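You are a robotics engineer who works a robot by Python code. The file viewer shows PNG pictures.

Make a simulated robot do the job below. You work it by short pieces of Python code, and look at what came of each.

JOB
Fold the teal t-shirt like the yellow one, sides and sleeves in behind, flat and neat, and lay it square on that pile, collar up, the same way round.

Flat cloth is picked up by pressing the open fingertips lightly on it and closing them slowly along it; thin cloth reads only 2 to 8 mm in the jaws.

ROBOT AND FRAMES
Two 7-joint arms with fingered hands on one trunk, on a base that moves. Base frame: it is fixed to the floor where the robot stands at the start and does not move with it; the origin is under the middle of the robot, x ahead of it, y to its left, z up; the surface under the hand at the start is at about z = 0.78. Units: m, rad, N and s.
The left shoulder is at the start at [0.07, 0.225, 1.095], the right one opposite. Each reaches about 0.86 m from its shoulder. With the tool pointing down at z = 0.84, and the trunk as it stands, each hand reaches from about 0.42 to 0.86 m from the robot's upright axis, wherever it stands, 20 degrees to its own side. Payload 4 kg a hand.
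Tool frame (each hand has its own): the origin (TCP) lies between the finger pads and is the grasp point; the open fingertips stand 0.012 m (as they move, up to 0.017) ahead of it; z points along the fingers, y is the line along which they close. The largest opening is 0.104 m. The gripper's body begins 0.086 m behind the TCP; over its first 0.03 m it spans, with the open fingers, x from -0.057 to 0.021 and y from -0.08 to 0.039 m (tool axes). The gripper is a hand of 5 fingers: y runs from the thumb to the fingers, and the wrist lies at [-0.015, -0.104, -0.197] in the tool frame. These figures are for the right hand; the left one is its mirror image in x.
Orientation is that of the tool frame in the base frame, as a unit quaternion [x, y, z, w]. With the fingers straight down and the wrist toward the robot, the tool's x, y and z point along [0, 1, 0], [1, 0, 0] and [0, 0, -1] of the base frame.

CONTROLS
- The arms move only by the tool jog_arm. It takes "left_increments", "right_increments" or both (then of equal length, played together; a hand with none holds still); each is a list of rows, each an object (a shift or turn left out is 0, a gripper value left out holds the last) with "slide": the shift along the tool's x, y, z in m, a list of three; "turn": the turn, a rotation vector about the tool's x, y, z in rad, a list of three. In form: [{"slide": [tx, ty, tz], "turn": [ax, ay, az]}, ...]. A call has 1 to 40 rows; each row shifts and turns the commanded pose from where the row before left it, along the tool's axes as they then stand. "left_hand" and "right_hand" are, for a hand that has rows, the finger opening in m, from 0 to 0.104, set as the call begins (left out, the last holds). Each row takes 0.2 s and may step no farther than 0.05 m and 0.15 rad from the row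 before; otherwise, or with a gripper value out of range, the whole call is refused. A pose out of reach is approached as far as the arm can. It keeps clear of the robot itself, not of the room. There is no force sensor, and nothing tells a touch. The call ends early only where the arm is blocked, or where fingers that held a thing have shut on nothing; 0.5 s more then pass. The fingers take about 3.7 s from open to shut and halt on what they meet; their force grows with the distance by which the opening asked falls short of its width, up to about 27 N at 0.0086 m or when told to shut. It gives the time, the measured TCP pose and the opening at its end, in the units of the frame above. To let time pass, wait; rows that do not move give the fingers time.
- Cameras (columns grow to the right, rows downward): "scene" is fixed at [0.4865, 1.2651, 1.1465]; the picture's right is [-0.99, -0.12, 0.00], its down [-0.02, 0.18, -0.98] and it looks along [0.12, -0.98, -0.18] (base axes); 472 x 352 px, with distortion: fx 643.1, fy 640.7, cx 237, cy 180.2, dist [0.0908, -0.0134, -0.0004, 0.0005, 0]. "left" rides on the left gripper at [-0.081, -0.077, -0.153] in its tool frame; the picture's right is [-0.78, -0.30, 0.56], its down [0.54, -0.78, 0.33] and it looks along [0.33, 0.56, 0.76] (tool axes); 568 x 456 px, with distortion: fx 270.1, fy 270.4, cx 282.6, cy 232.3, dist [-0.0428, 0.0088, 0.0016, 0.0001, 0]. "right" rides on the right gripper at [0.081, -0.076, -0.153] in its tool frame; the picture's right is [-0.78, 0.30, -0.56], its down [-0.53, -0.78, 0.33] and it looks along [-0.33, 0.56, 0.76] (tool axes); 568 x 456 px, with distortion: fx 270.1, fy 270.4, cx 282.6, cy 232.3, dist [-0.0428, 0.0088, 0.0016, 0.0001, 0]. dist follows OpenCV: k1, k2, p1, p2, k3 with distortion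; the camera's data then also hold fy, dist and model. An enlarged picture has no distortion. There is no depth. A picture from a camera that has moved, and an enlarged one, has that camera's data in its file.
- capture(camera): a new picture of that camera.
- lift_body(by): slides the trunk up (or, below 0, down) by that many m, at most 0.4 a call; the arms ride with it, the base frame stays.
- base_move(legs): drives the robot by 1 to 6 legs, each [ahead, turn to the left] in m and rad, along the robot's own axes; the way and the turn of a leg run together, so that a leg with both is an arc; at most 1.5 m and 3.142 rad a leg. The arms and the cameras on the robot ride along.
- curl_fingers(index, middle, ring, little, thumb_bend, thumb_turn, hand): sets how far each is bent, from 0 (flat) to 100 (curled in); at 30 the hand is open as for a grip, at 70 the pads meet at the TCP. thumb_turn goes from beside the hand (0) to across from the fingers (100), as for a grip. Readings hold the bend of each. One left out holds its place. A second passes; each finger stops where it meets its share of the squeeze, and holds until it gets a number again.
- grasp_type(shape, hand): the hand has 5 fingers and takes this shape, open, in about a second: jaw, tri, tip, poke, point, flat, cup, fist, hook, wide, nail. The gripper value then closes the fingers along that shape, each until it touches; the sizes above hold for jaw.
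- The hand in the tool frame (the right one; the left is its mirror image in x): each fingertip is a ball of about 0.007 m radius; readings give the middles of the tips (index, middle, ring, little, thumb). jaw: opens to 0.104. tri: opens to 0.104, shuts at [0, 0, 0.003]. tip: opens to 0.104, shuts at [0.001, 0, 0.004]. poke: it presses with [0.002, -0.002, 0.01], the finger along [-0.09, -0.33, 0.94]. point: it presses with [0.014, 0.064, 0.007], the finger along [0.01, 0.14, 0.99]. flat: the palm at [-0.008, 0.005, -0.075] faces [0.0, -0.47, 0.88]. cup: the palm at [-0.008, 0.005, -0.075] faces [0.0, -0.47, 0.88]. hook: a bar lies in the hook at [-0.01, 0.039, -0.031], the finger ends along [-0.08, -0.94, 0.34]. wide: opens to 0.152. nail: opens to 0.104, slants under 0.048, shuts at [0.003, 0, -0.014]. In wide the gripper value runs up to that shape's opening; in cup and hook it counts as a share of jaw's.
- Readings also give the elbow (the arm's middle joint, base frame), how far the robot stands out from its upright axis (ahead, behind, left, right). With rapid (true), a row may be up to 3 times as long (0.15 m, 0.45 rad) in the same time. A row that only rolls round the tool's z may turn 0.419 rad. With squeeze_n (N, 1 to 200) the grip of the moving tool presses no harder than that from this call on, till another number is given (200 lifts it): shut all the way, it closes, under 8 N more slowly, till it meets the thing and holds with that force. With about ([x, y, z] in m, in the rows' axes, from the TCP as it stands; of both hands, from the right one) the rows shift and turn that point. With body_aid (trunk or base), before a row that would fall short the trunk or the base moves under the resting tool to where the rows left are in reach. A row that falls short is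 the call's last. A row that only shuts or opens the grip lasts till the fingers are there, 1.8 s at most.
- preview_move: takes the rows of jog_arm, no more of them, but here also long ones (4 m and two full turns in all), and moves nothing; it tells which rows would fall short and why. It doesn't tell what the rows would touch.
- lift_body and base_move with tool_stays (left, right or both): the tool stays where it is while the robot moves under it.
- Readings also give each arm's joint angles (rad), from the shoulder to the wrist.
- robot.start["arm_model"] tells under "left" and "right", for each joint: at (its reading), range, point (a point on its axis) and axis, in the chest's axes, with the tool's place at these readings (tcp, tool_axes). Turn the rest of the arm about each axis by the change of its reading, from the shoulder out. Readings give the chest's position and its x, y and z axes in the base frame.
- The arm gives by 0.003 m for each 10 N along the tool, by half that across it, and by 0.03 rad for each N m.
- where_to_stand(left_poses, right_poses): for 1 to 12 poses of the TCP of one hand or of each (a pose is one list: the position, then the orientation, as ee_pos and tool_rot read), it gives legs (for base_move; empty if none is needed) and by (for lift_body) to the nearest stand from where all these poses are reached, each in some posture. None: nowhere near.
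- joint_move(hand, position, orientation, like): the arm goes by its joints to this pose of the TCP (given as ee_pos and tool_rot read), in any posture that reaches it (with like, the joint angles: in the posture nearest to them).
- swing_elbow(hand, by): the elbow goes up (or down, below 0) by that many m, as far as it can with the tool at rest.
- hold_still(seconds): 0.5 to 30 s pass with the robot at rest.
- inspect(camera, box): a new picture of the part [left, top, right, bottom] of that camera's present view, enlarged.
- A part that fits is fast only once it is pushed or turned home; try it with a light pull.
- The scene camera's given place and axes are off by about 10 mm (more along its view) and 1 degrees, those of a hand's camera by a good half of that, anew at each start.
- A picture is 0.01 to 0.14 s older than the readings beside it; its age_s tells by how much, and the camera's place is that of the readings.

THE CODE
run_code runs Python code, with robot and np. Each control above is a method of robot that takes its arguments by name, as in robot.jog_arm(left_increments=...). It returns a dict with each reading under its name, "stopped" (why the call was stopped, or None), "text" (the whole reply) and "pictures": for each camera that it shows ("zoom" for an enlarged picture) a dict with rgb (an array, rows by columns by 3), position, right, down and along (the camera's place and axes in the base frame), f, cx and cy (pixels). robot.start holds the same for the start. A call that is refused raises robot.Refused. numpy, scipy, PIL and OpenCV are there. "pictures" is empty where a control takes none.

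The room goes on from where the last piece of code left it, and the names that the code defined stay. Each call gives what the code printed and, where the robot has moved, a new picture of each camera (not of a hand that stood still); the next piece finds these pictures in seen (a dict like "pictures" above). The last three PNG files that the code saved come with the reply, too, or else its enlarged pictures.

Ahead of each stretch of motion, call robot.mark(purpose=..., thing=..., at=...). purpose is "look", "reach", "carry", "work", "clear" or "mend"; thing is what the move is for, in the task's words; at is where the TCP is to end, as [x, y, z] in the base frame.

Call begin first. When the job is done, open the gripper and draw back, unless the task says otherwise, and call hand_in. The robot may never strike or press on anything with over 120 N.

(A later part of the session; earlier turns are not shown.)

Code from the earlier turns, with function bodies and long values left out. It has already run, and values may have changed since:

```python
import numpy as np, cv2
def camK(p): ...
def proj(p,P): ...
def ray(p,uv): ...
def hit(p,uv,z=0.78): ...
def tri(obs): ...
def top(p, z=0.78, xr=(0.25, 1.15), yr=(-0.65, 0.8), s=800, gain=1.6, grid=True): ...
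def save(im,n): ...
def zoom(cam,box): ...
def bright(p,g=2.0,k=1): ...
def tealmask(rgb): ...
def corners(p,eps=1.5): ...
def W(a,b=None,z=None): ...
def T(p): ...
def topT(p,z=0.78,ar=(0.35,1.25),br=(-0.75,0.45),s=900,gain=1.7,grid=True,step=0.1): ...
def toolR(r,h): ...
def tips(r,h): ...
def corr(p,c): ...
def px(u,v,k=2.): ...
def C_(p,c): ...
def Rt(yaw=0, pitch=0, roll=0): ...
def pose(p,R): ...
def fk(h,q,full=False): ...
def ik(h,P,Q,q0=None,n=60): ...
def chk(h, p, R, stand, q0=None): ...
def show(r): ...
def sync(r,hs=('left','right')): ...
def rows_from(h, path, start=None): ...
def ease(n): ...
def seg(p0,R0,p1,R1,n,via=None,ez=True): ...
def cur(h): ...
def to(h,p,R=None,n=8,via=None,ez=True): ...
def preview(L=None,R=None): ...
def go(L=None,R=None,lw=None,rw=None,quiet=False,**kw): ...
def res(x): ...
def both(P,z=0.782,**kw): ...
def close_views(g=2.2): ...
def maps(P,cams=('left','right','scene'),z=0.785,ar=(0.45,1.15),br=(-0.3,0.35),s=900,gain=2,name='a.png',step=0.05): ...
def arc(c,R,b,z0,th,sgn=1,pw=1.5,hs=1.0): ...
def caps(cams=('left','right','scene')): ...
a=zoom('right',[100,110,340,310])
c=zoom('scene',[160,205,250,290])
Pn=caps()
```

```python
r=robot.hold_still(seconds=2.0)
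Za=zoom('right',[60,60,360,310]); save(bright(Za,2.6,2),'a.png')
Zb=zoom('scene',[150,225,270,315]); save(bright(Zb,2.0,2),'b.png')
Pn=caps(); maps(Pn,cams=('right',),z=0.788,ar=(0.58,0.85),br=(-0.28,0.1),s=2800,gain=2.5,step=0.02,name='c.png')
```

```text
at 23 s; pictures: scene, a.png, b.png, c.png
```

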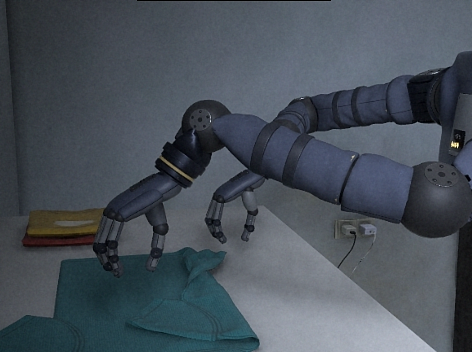

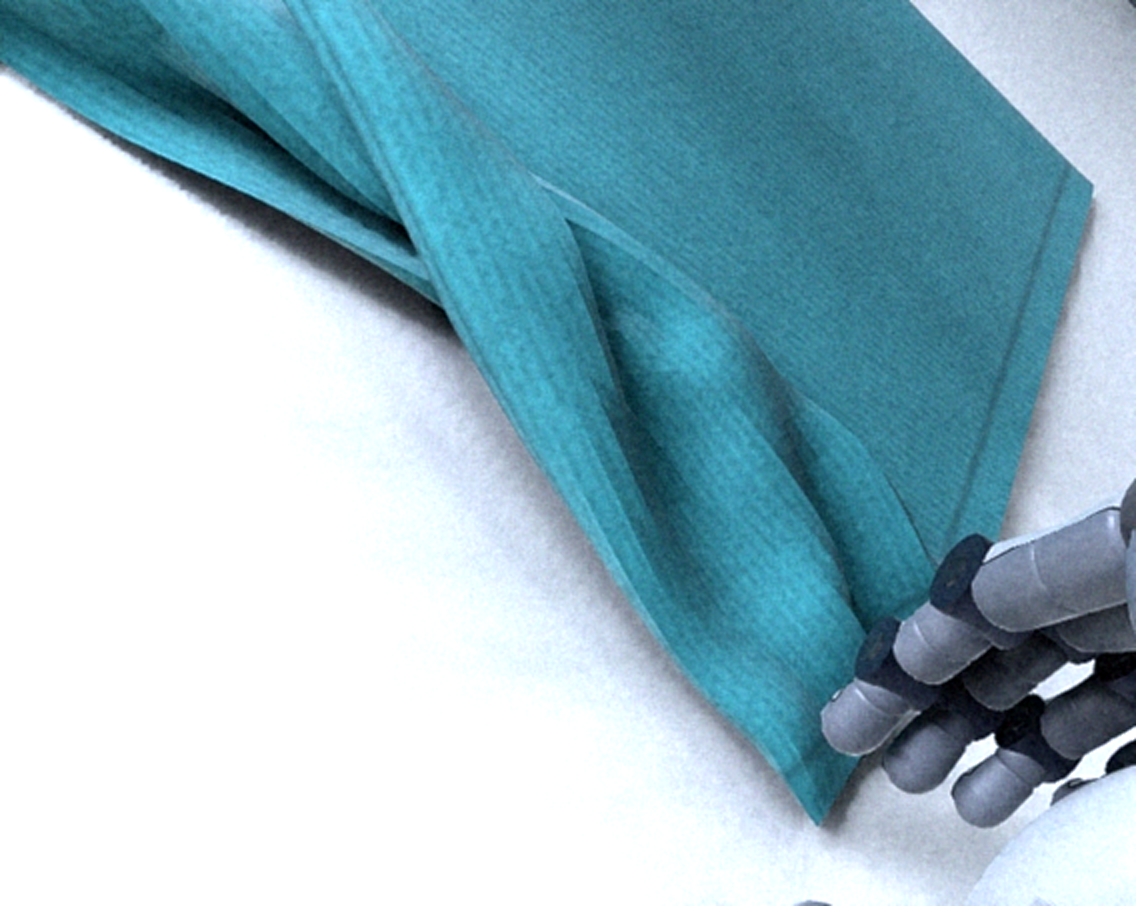

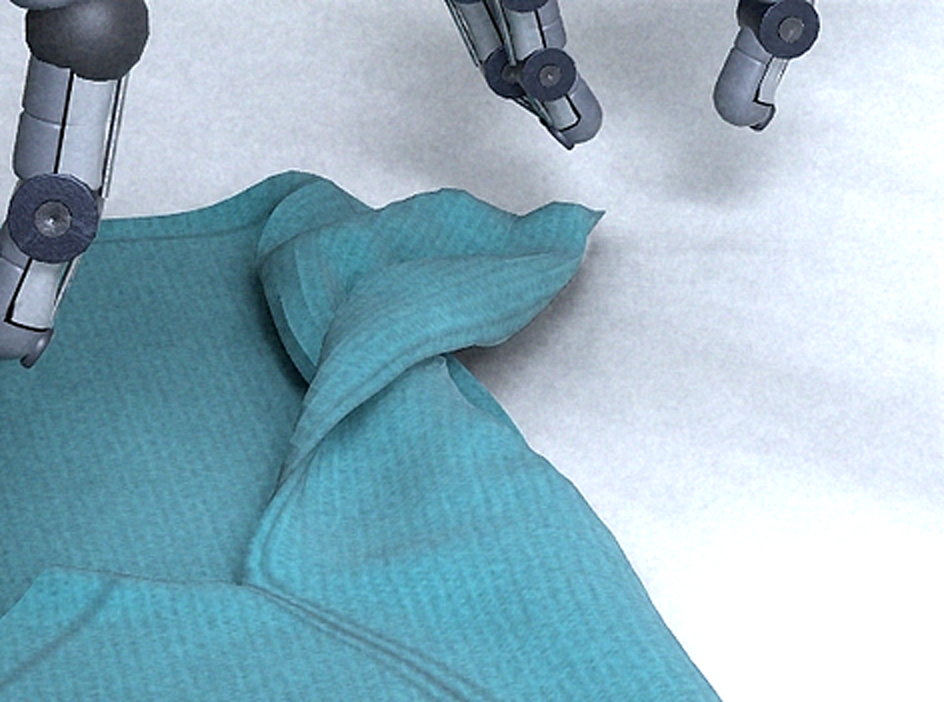

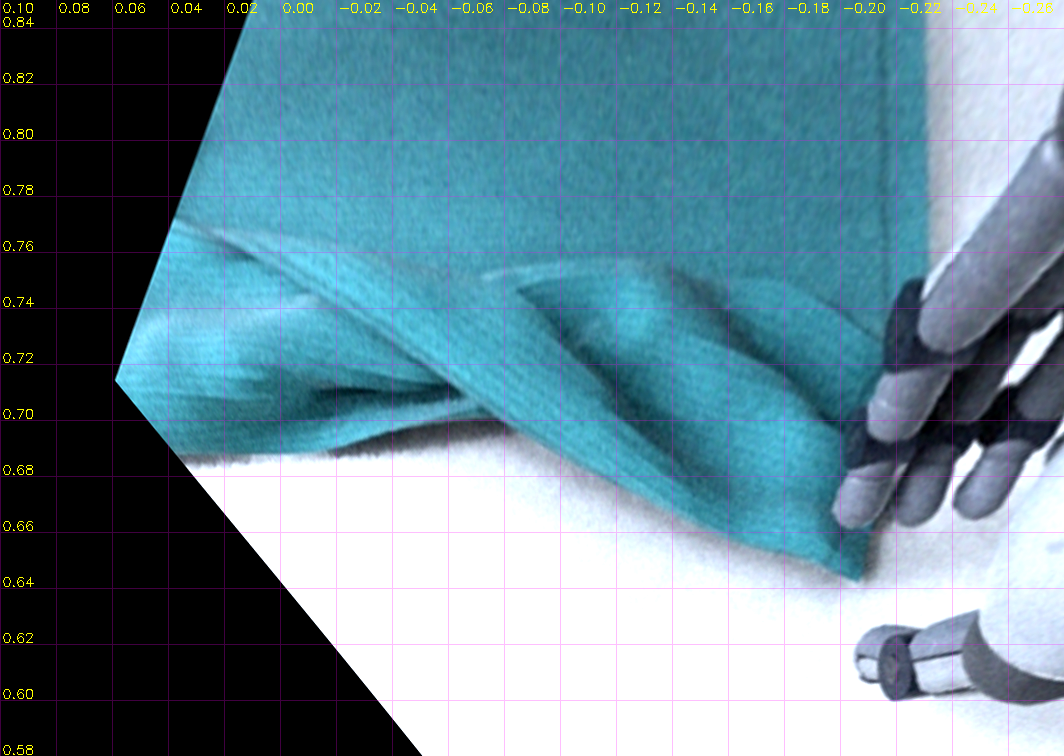

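```python
print(T(tri([(C_(Za,'right'),px(820,826)),(C_(Zb,'scene'),px(602,211))])[0]))
Zl=zoom('left',[300,235,490,390]); save(bright(Zl,2.2,2),'a.png')
Zs=zoom('scene',[110,280,210,352]); save(bright(Zs,2.0,2),'b.png')
maps(Pn,cams=('left',),z=0.792,ar=(0.72,0.92),br=(0.0,0.28),s=3600,gain=2.2,step=0.02,name='c.png')
```

```text
[ 0.64134327 -0.20673791  0.78952173]
at 23 s; pictures: a.png, b.png, c.png
```

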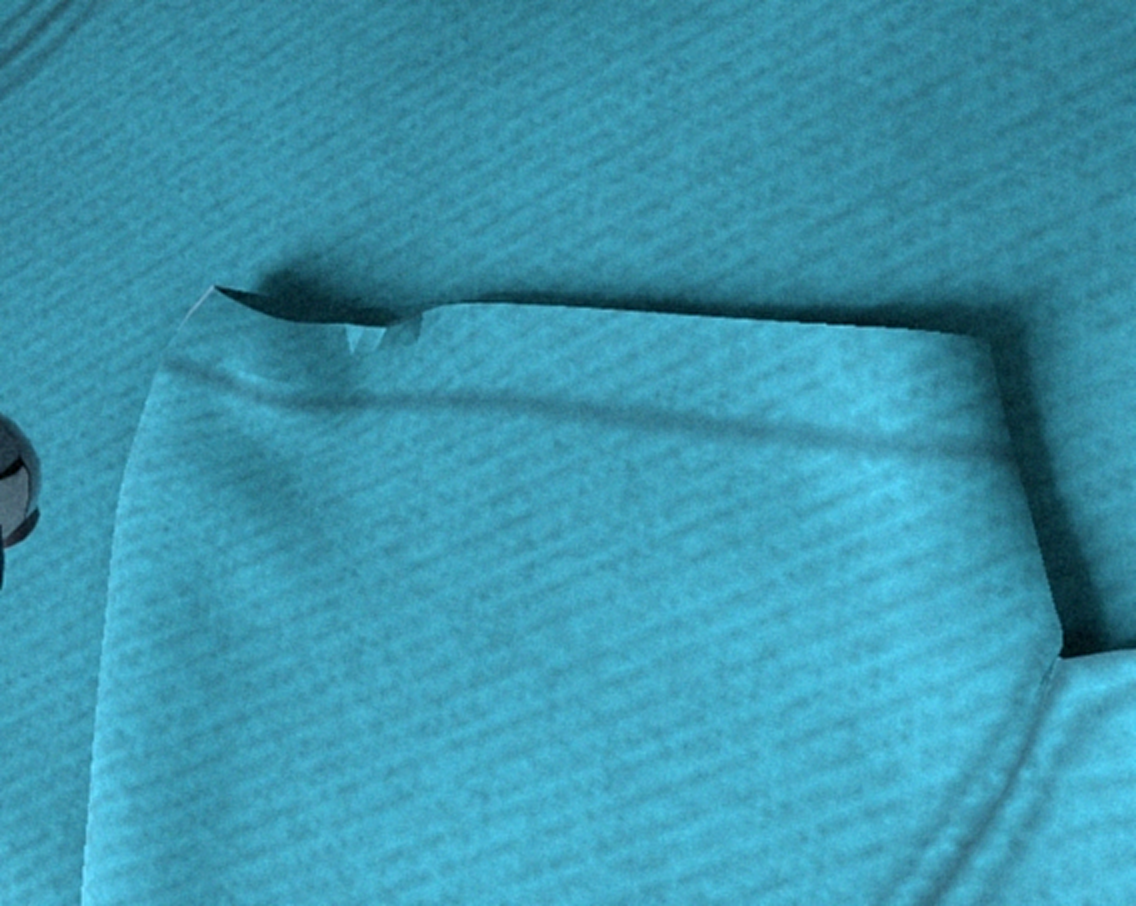

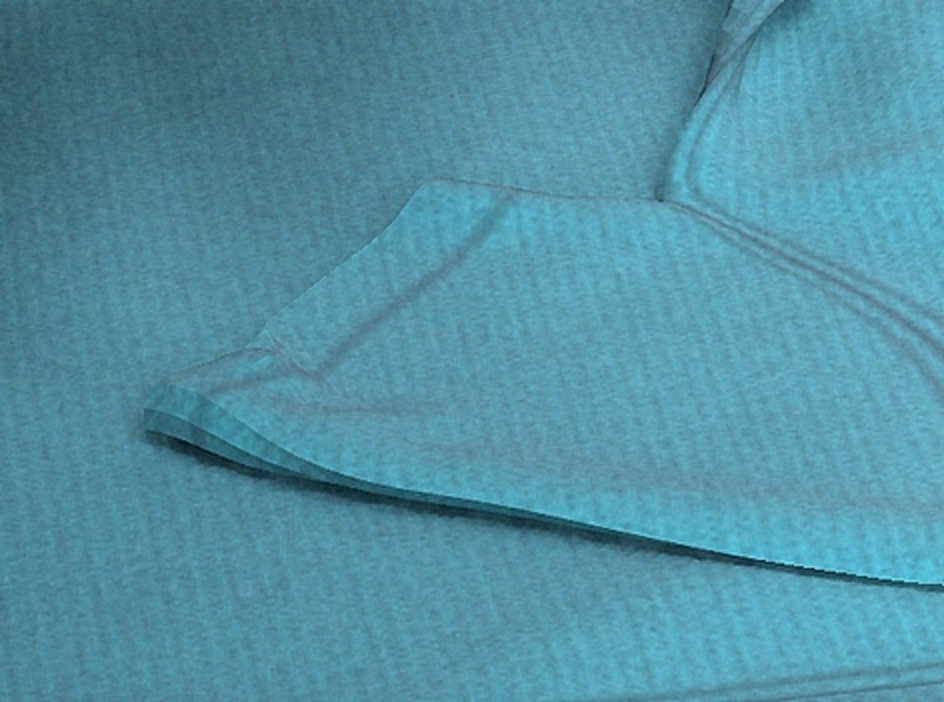

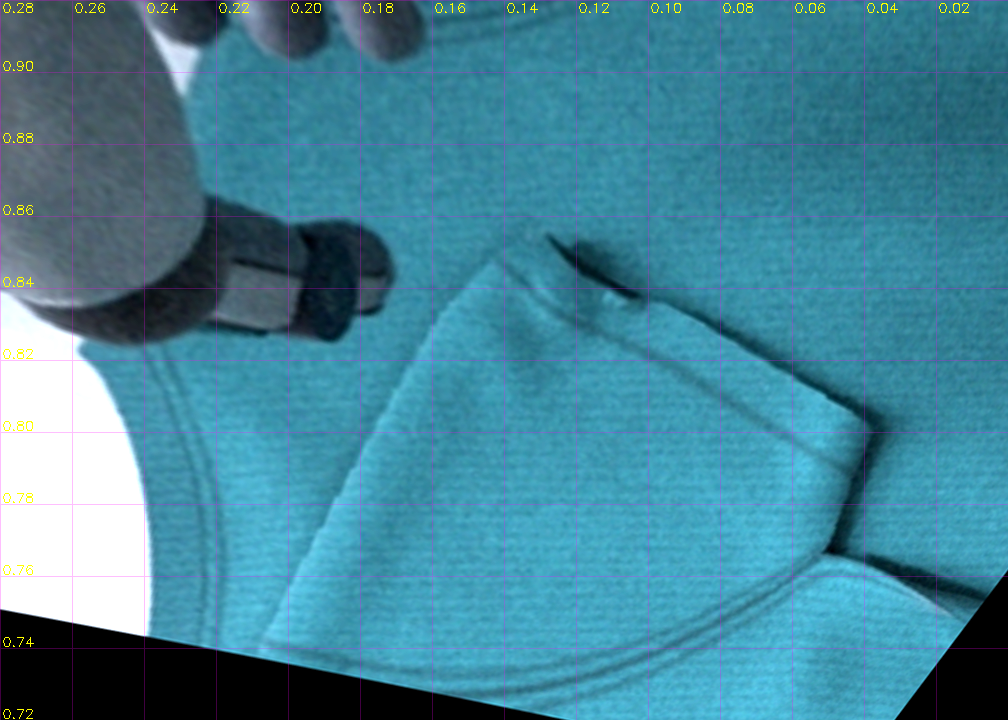

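```python
robot.mark(purpose='mend',thing='teal t-shirt, grip near sleeve tip and hem corner again',at=W(0.848,0.128,0.798).tolist())
r=go(to('left',(0.848,0.128,0.7985),n=7,via=(0.848,0.128,0.84)),to('right',(0.646,-0.195,0.7925),n=7,via=(0.646,-0.195,0.822)))
for h in ('left','right'): print(T(tips(r,h)).round(4),r[h+'_bend'])
close_views()
save(bright(zoom('scene',[90,230,260,352]),1.8,2),'b.png')
```

```text
left err mm [ 0.5  0.3 -0.5] rot [ 0.    0.   -0.23]
right err mm [0.9 0.1 1.8] rot [-0.07 -0.09 -0.23]
left T [0.8485 0.1283 0.798 ] y [1.    0.004 0.   ] z [ 0.  0. -1.] w 0.0299 q [1.114, 0.325, -0.969, 1.058, 0.616, -1.164, 0.614] el [0.47 0.29 0.96]
right T [ 0.6469 -0.1949  0.7943] y [1.    0.004 0.001] z [ 0.001 -0.002 -1.   ] w 0.0313 q [1.265, 0.864, -1.541, 2.012, -2.459, 1.244, -1.855] el [ 0.4  -0.48  1.03]
t 24.6 stopped None base (array([ 0.113, -0.022]), np.float64(-0.3)) chest [0.1126, 0.0187, 1.0949] [0.8, 0.27, 0.4, 0.53]
[[0.8698 0.1222 0.7939]
 [0.8703 0.139  0.7939]
 [0.8707 0.1553 0.7978]
 [0.8721 0.1701 0.8098]
 [0.8257 0.128  0.795 ]] [58.0, 59.0, 59.0, 59.0, 58.0, 100.0]
[[ 0.6685 -0.1889  0.79  ]
 [ 0.6691 -0.2056  0.7904]
 [ 0.669  -0.2219  0.7935]
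 [ 0.6713 -0.2371  0.8061]
 [ 0.624  -0.1948  0.7914]] [58.0, 59.0, 59.0, 59.0, 58.0, 100.0]
at 25 s; pictures: scene, right, left, a.png, b.png
```

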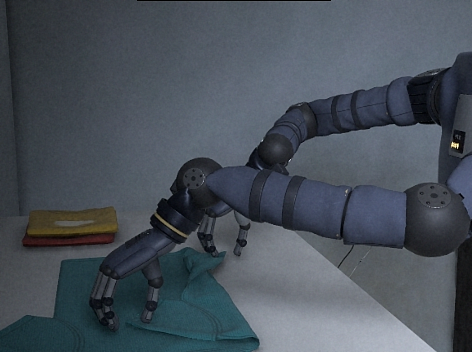

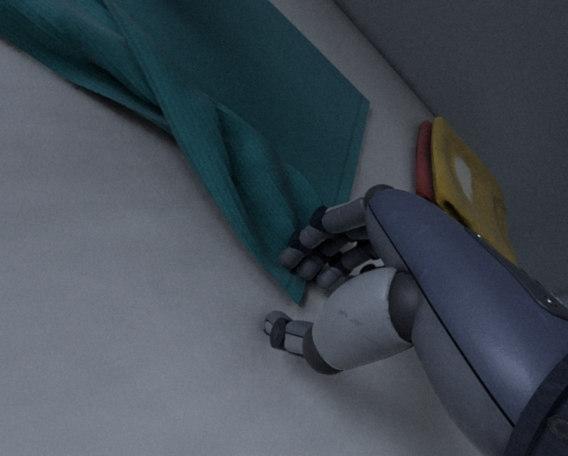

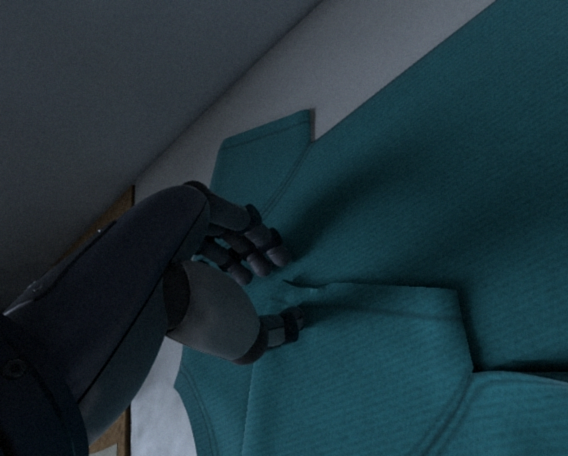

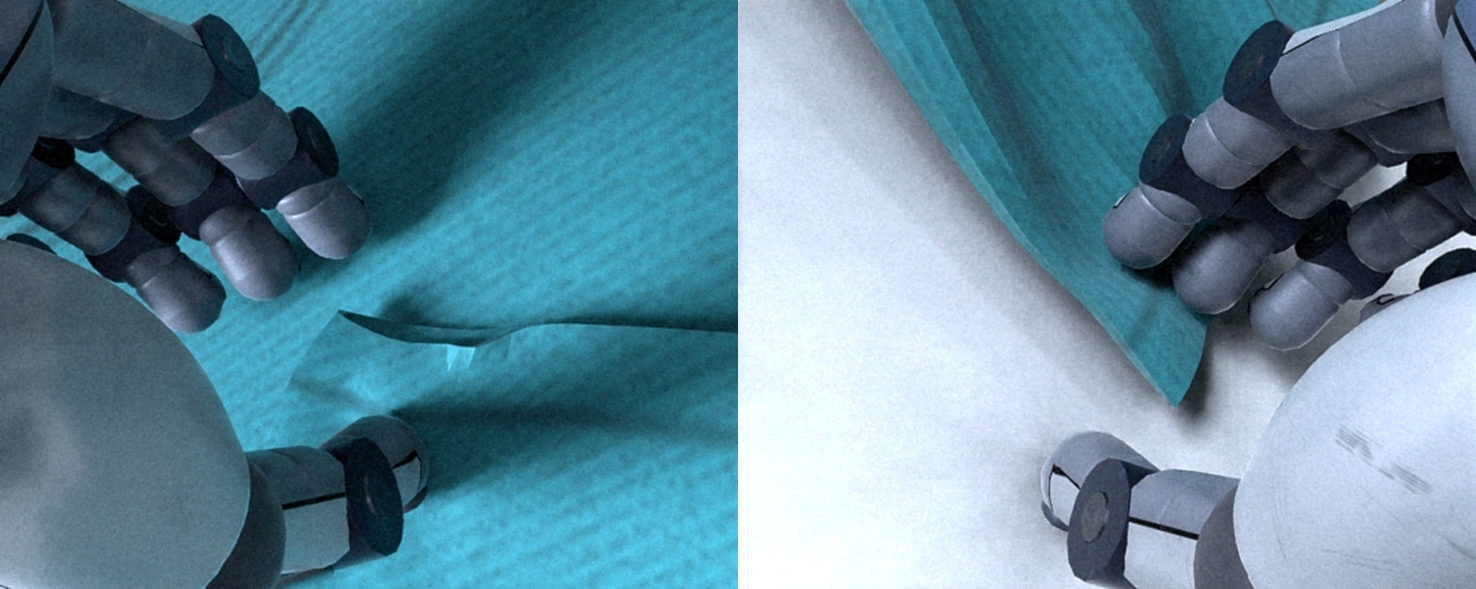

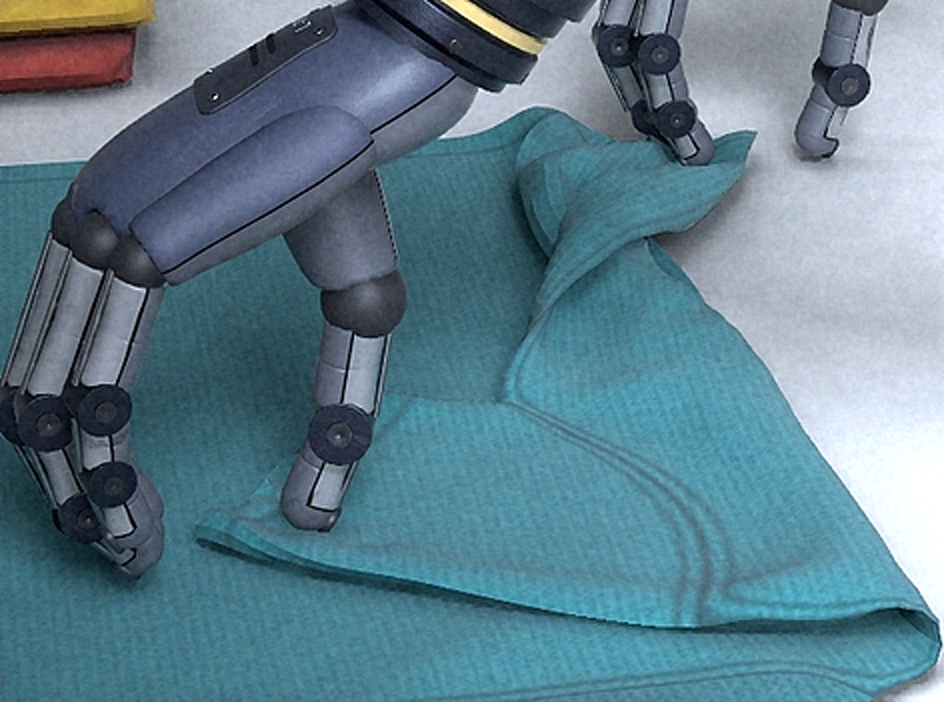

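```python
robot.mark(purpose='mend',thing='teal t-shirt, grip near sleeve tip and hem corner again',at=W(0.834,0.128,0.798).tolist())
L=to('left',(0.834,0.128,0.7985),n=5,ez=False); Rr=to('right',(0.661,-0.195,0.793),n=5,ez=False)
r=go(L+[L[-1]]*3,Rr+[Rr[-1]]*3,lw=0.0,rw=0.0,squeeze_n=8)
for h in ('left','right'): print(T(tips(r,h)).round(4),r[h+'_bend'])
close_views()
save(bright(zoom('scene',[90,230,260,352]),1.8,2),'b.png')
```

```text
left err mm [ 0.5  0.5 -0.4] rot [ 0.    0.   -0.23]
right err mm [0.5 0.2 1.7] rot [-0.07 -0.09 -0.3 ]
left T [0.8345 0.1285 0.7981] y [1.    0.004 0.   ] z [ 0.  0. -1.] w 0.0 q [1.086, 0.36, -0.967, 1.148, 0.604, -1.197, 0.651] el [0.47 0.31 0.96]
right T [ 0.6615 -0.1948  0.7947] y [1.    0.005 0.001] z [ 0.001 -0.002 -1.   ] w 0.0 q [1.274, 0.843, -1.536, 1.958, -2.438, 1.223, -1.885] el [ 0.4  -0.48  1.03]
t 26.7 stopped None base (array([ 0.113, -0.022]), np.float64(-0.3)) chest [0.1125, 0.0187, 1.0948] [0.76, 0.27, 0.41, 0.52]
[[0.8374 0.1223 0.7946]
 [0.8347 0.1394 0.7947]
 [0.8339 0.1549 0.7976]
 [0.8359 0.1713 0.81  ]
 [0.8304 0.1299 0.7947]] [70.0, 71.0, 72.0, 72.0, 70.0, 100.0]
[[ 0.6646 -0.1879  0.7909]
 [ 0.664  -0.2055  0.7912]
 [ 0.6619 -0.2218  0.7939]
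 [ 0.6632 -0.2365  0.8064]
 [ 0.6498 -0.194   0.7893]] [69.0, 71.0, 72.0, 72.0, 70.0, 100.0]
at 27 s; pictures: scene, right, left, a.png, b.png
```

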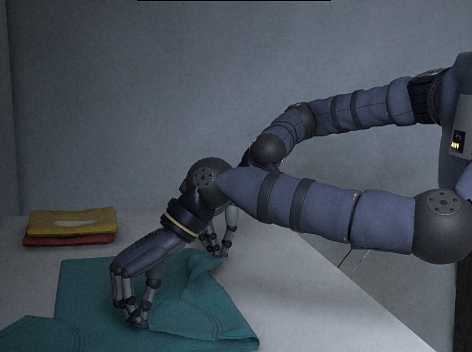

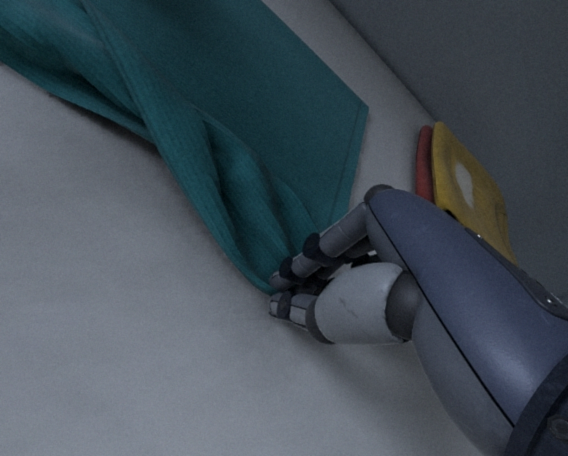

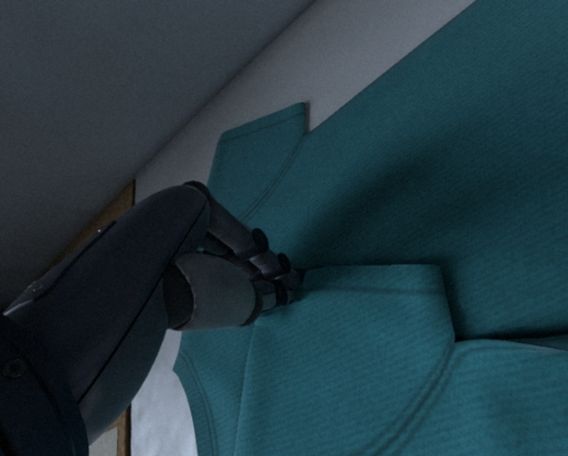

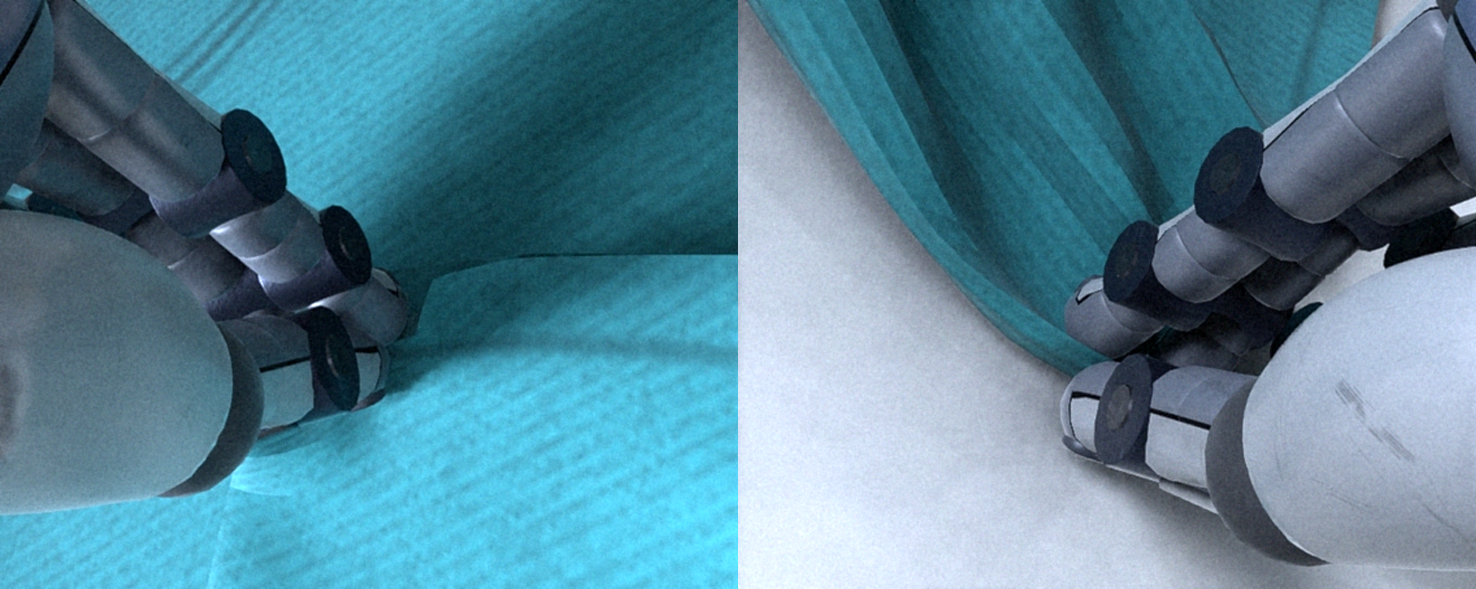

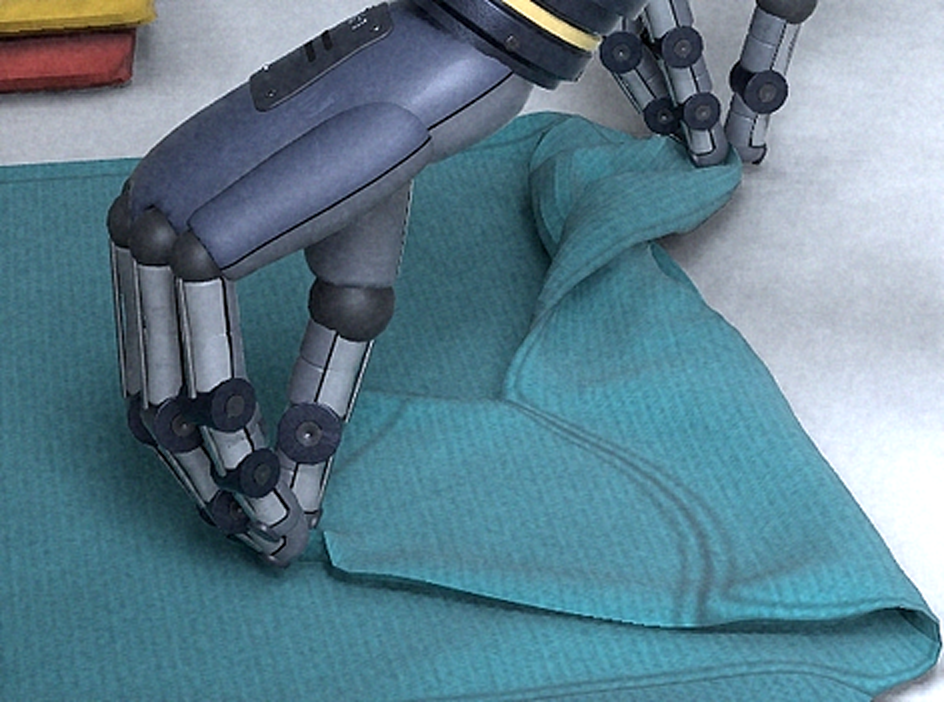

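```python
robot.mark(purpose='mend',thing='teal t-shirt, open near flap out flat',at=W(0.79,0.133,0.875).tolist())
r=go(to('left',(0.79,0.133,0.875),n=6,via=(0.825,0.13,0.84)),to('right',(0.658,-0.198,0.82),n=6))
for h in ('left','right'): print(T(tips(r,h)).round(4),r[h+'_bend'])
close_views()
save(bright(zoom('scene',[90,200,290,352]),1.8,2),'b.png')
```

```text
left err mm [ 1.3  0.8 -0.9] rot [ 0.03 -0.16 -0.23]
right err mm [0.5 0.3 0.1] rot [ 0.03 -0.16 -0.23]
left T [0.7913 0.1338 0.8741] y [ 1.     0.004 -0.   ] z [-0.    -0.003 -1.   ] w 0.0 q [1.129, 0.475, -0.934, 1.445, 0.667, -1.424, 0.726] el [0.46 0.34 0.98]
right T [ 0.6585 -0.1977  0.8201] y [ 1.     0.004 -0.   ] z [-0.    -0.003 -1.   ] w 0.0 q [1.316, 0.864, -1.511, 1.993, -2.384, 1.264, -1.906] el [ 0.4  -0.48  1.04]
t 28.6 stopped None base (array([ 0.113, -0.022]), np.float64(-0.3)) chest [0.1129, 0.0187, 1.0954] [0.72, 0.27, 0.44, 0.53]
[[0.795  0.1279 0.8694]
 [0.7943 0.1446 0.8702]
 [0.7954 0.1613 0.8733]
 [0.7962 0.1766 0.8857]
 [0.7856 0.1352 0.8717]] [70.0, 71.0, 71.0, 71.0, 70.0, 100.0]
[[ 0.6617 -0.1908  0.8163]
 [ 0.6593 -0.2088  0.8154]
 [ 0.6589 -0.2247  0.8194]
 [ 0.6602 -0.2394  0.8318]
 [ 0.6505 -0.1977  0.8155]] [69.0, 71.0, 72.0, 72.0, 70.0, 100.0]
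at 30 s; pictures: scene, right, left, a.png, b.png
```

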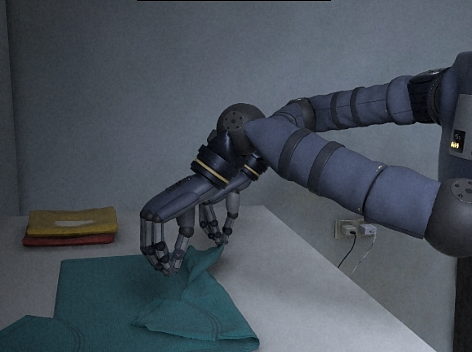

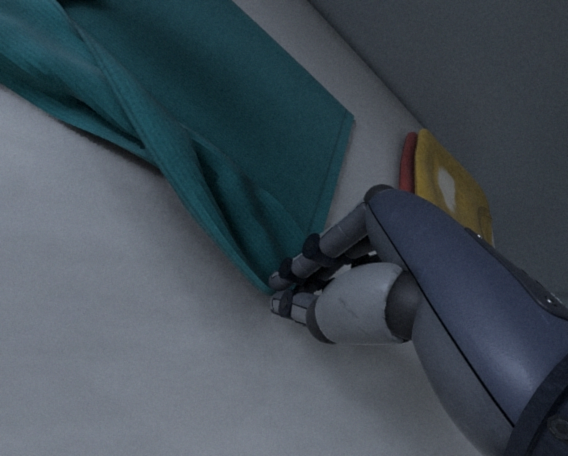

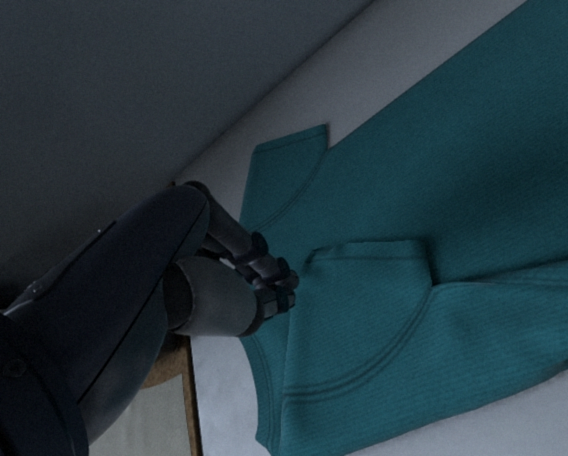

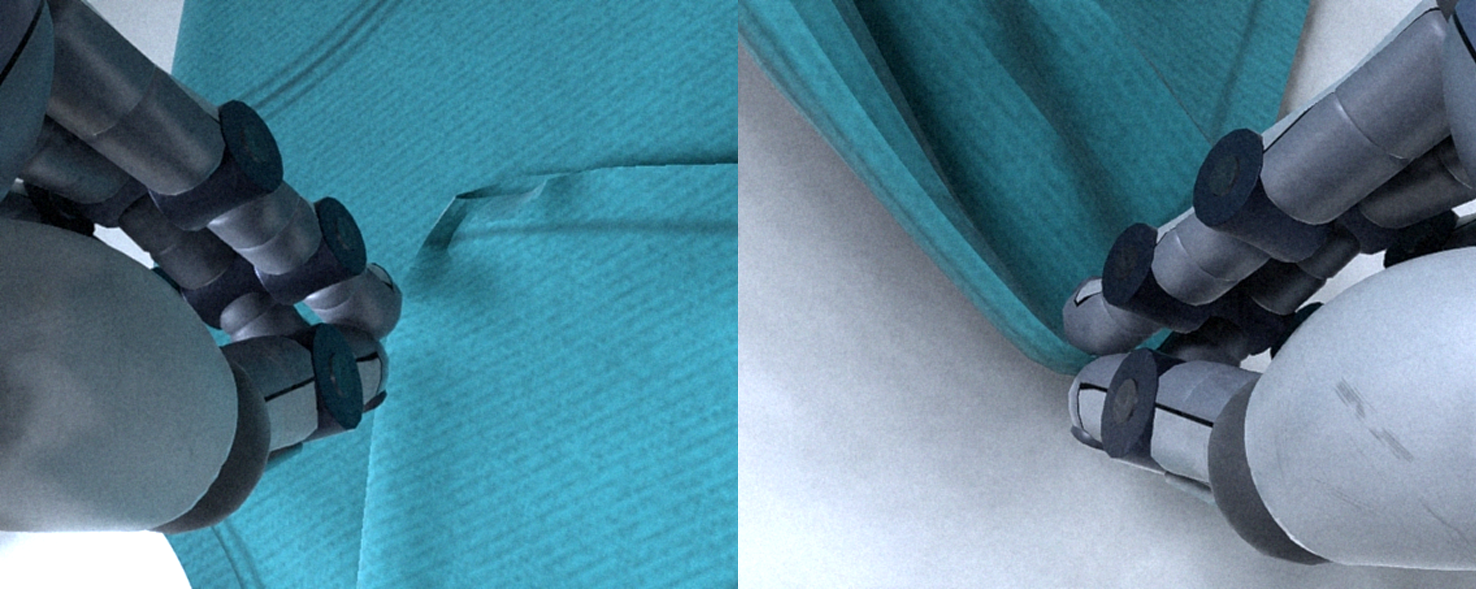

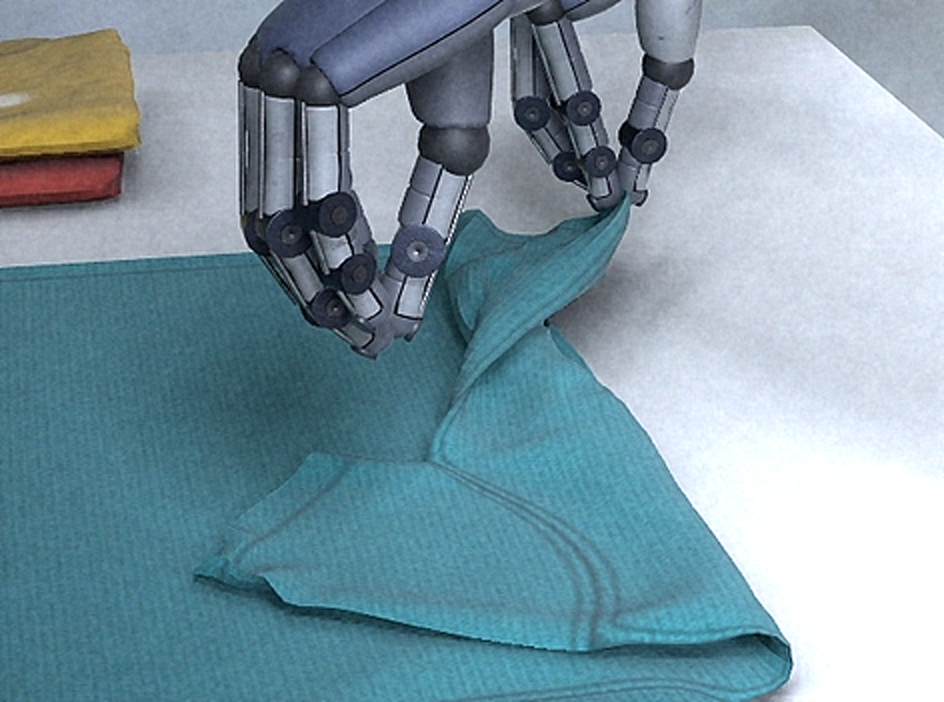

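```python
maps(seen,cams=('left',),z=0.791,ar=(0.66,0.92),br=(-0.02,0.28),s=3300,gain=2.2,step=0.02,name='c.png')
maps(seen,z=0.786,ar=(0.55,1.1),name='b.png')
```

```text
at 30 s; pictures: c.png, b.png
```

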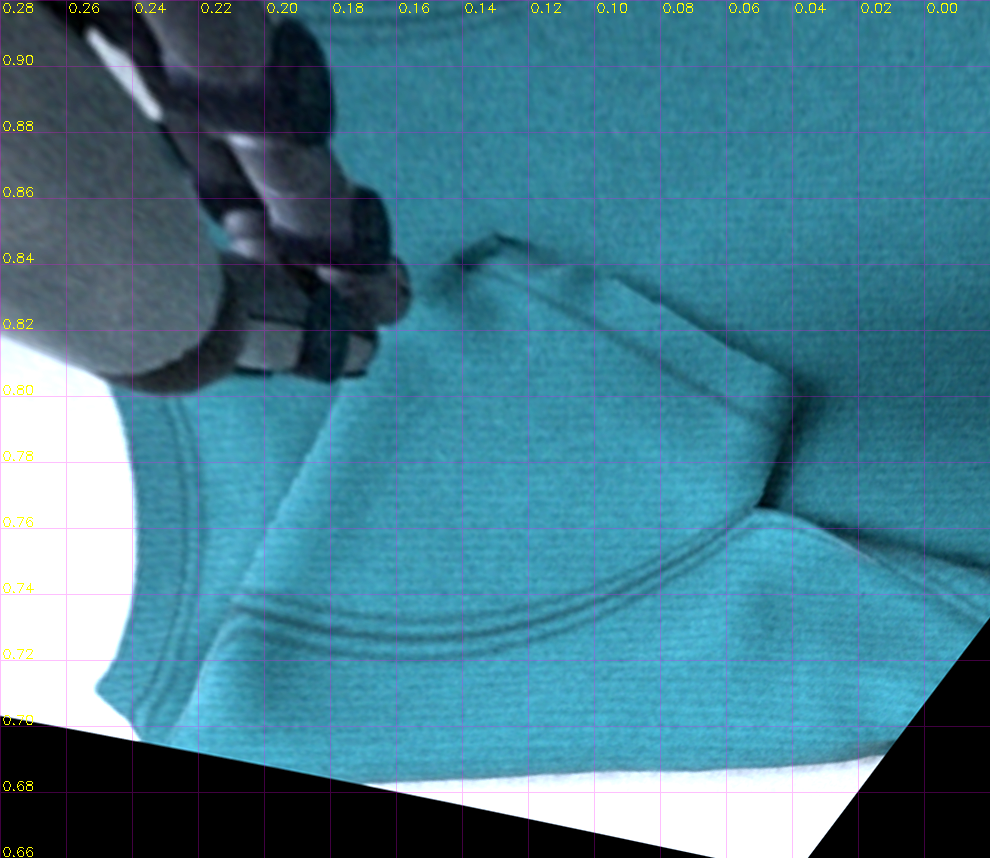

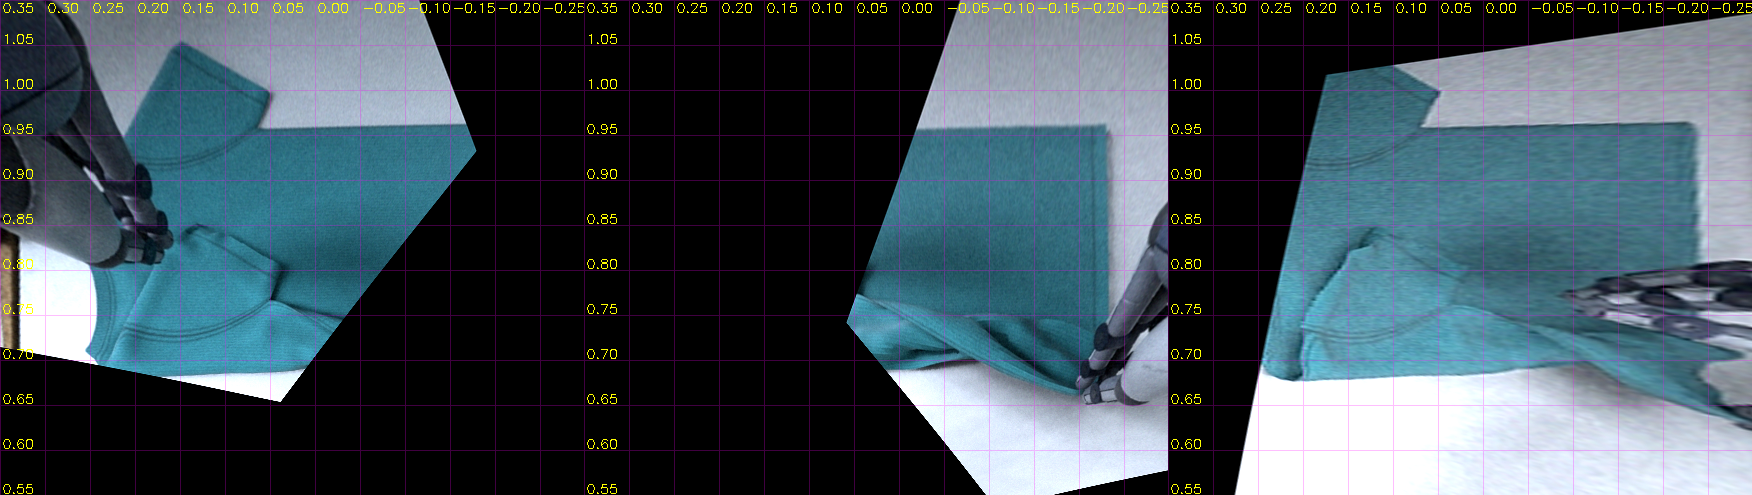

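```python
robot.mark(purpose='mend',thing='teal t-shirt, grip near sleeve tip again',at=W(0.836,0.125,0.794).tolist())
r=go(to('left',(0.836,0.125,0.7935),n=8,via=[(0.825,0.127,0.86),(0.836,0.125,0.83)]),None,lw=0.03)
print(T(tips(r,'left')).round(4),r['left_bend'])
save(bright(zoom('left',[215,200,365,350]),2.2,1.5),'a.png')
save(bright(zoom('scene',[90,260,210,352]),1.8,2),'b.png')
```

```text
left err mm [0.5 0.5 1.7] rot [-0.16 -0.03 -0.14]
left T [0.8365 0.1255 0.7952] y [1.    0.002 0.003] z [ 0.003 -0.    -1.   ] w 0.0296 q [1.082, 0.346, -0.965, 1.129, 0.595, -1.187, 0.648] el [0.47 0.3  0.96]
right T [ 0.658  -0.1976  0.8203] y [ 1.     0.004 -0.   ] z [-0.    -0.003 -1.   ] w 0.0 q [1.316, 0.864, -1.511, 1.993, -2.384, 1.262, -1.906] el [ 0.4  -0.48  1.04]
t 32.0 stopped None base (array([ 0.113, -0.022]), np.float64(-0.3)) chest [0.1122, 0.0185, 1.0955] [0.78, 0.27, 0.4, 0.53]
[[0.8584 0.1192 0.7916]
 [0.8584 0.1368 0.792 ]
 [0.8593 0.1537 0.7946]
 [0.8606 0.1672 0.8066]
 [0.8129 0.1256 0.7921]] [59.0, 59.0, 58.0, 58.0, 59.0, 100.0]
at 32 s; pictures: scene, left, a.png, b.png
```

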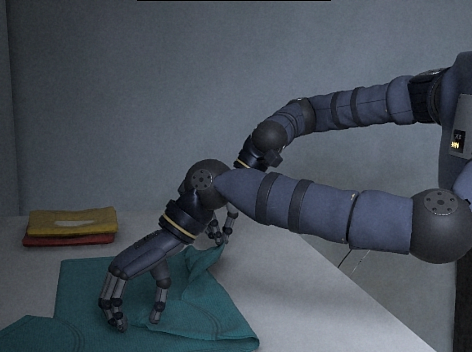

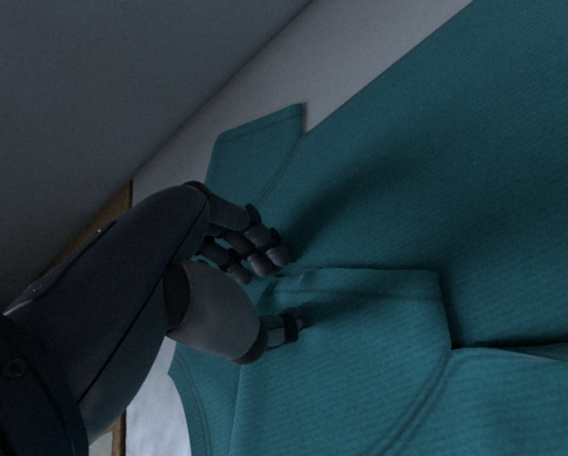

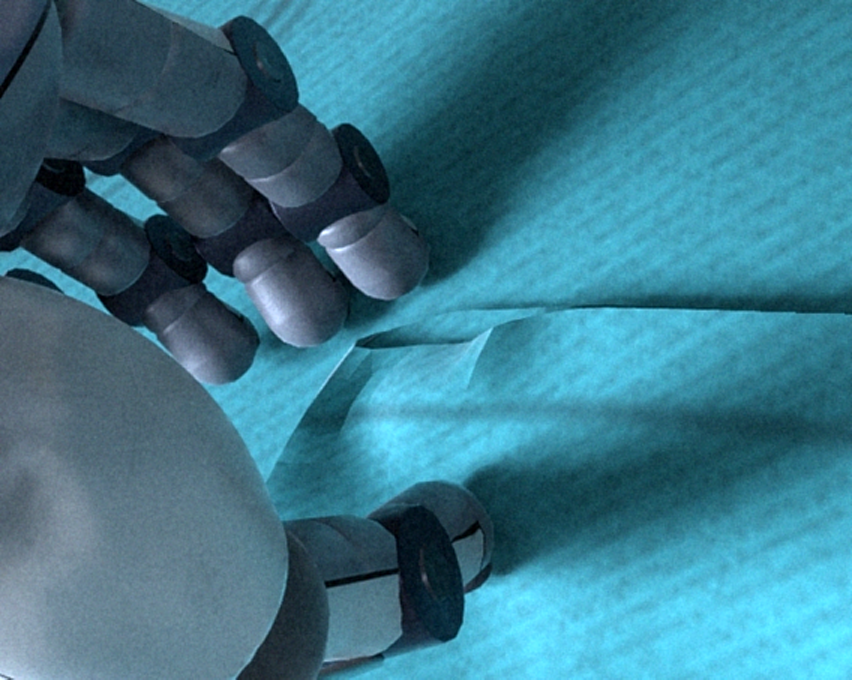

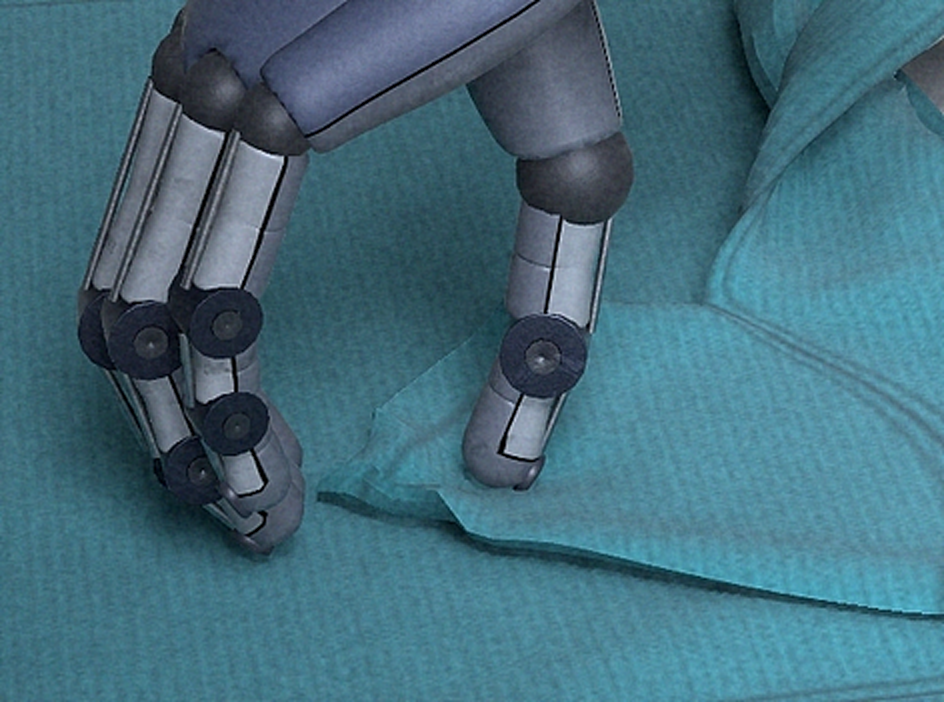

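```python
L=to('left',(0.821,0.125,0.7938),n=5,ez=False)
r=go(L+[L[-1]]*3,None,lw=0.0,squeeze_n=10)
print(T(tips(r,'left')).round(4),r['left_bend'])
a=bright(zoom('left',[215,200,365,350]),2.2,1.3)
r=go(to('left',(0.812,0.127,0.83),n=4),None)
print(T(tips(r,'left')).round(4),r['left_bend'])
save(np.hstack([a,bright(zoom('left',[215,200,365,350]),2.2,1.3)]),'a.png')
save(bright(zoom('scene',[90,260,210,352]),1.8,2),'b.png')
```

```text
left err mm [0.6 0.9 2.2] rot [-0.07 -0.09 -0.23]
left T [0.8216 0.1259 0.796 ] y [1.    0.004 0.001] z [ 0.001 -0.002 -1.   ] w 0.0 q [1.054, 0.382, -0.962, 1.222, 0.585, -1.222, 0.682] el [0.46 0.31 0.95]
right T [ 0.6579 -0.1977  0.8202] y [ 1.     0.004 -0.   ] z [-0.    -0.003 -1.   ] w 0.0 q [1.316, 0.864, -1.511, 1.993, -2.384, 1.262, -1.906] el [ 0.4  -0.48  1.04]
t 34.1 stopped None base (array([ 0.113, -0.022]), np.float64(-0.3)) chest [0.1122, 0.0185, 1.0954] [0.75, 0.27, 0.41, 0.53]
[[0.8245 0.1179 0.7918]
 [0.8245 0.1381 0.7908]
 [0.8211 0.153  0.7962]
 [0.8222 0.1676 0.8078]
 [0.8117 0.1254 0.7923]] [69.0, 71.0, 72.0, 72.0, 70.0, 100.0]
left err mm [0.7 0.8 0.3] rot [-0.09  0.07 -0.23]
left T [0.8127 0.1278 0.8303] y [1.    0.004 0.002] z [ 0.002  0.001 -1.   ] w 0.0 q [1.096, 0.419, -0.963, 1.307, 0.625, -1.302, 0.702] el [0.46 0.32 0.96]
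right T [ 0.6584 -0.1977  0.82  ] y [ 1.     0.004 -0.   ] z [-0.    -0.003 -1.   ] w 0.0 q [1.316, 0.864, -1.511, 1.993, -2.384, 1.262, -1.906] el [ 0.4  -0.48  1.04]
t 35.3 stopped None base (array([ 0.113, -0.022]), np.float64(-0.3)) chest [0.1128, 0.0188, 1.0956] [0.74, 0.27, 0.43, 0.53]
[[0.8156 0.1198 0.8261]
 [0.8152 0.1392 0.8261]
 [0.8123 0.1549 0.8305]
 [0.8133 0.1695 0.8422]
 [0.8028 0.1274 0.8266]] [69.0, 71.0, 72.0, 72.0, 70.0, 100.0]
at 35 s; pictures: scene, left, a.png, b.png
```

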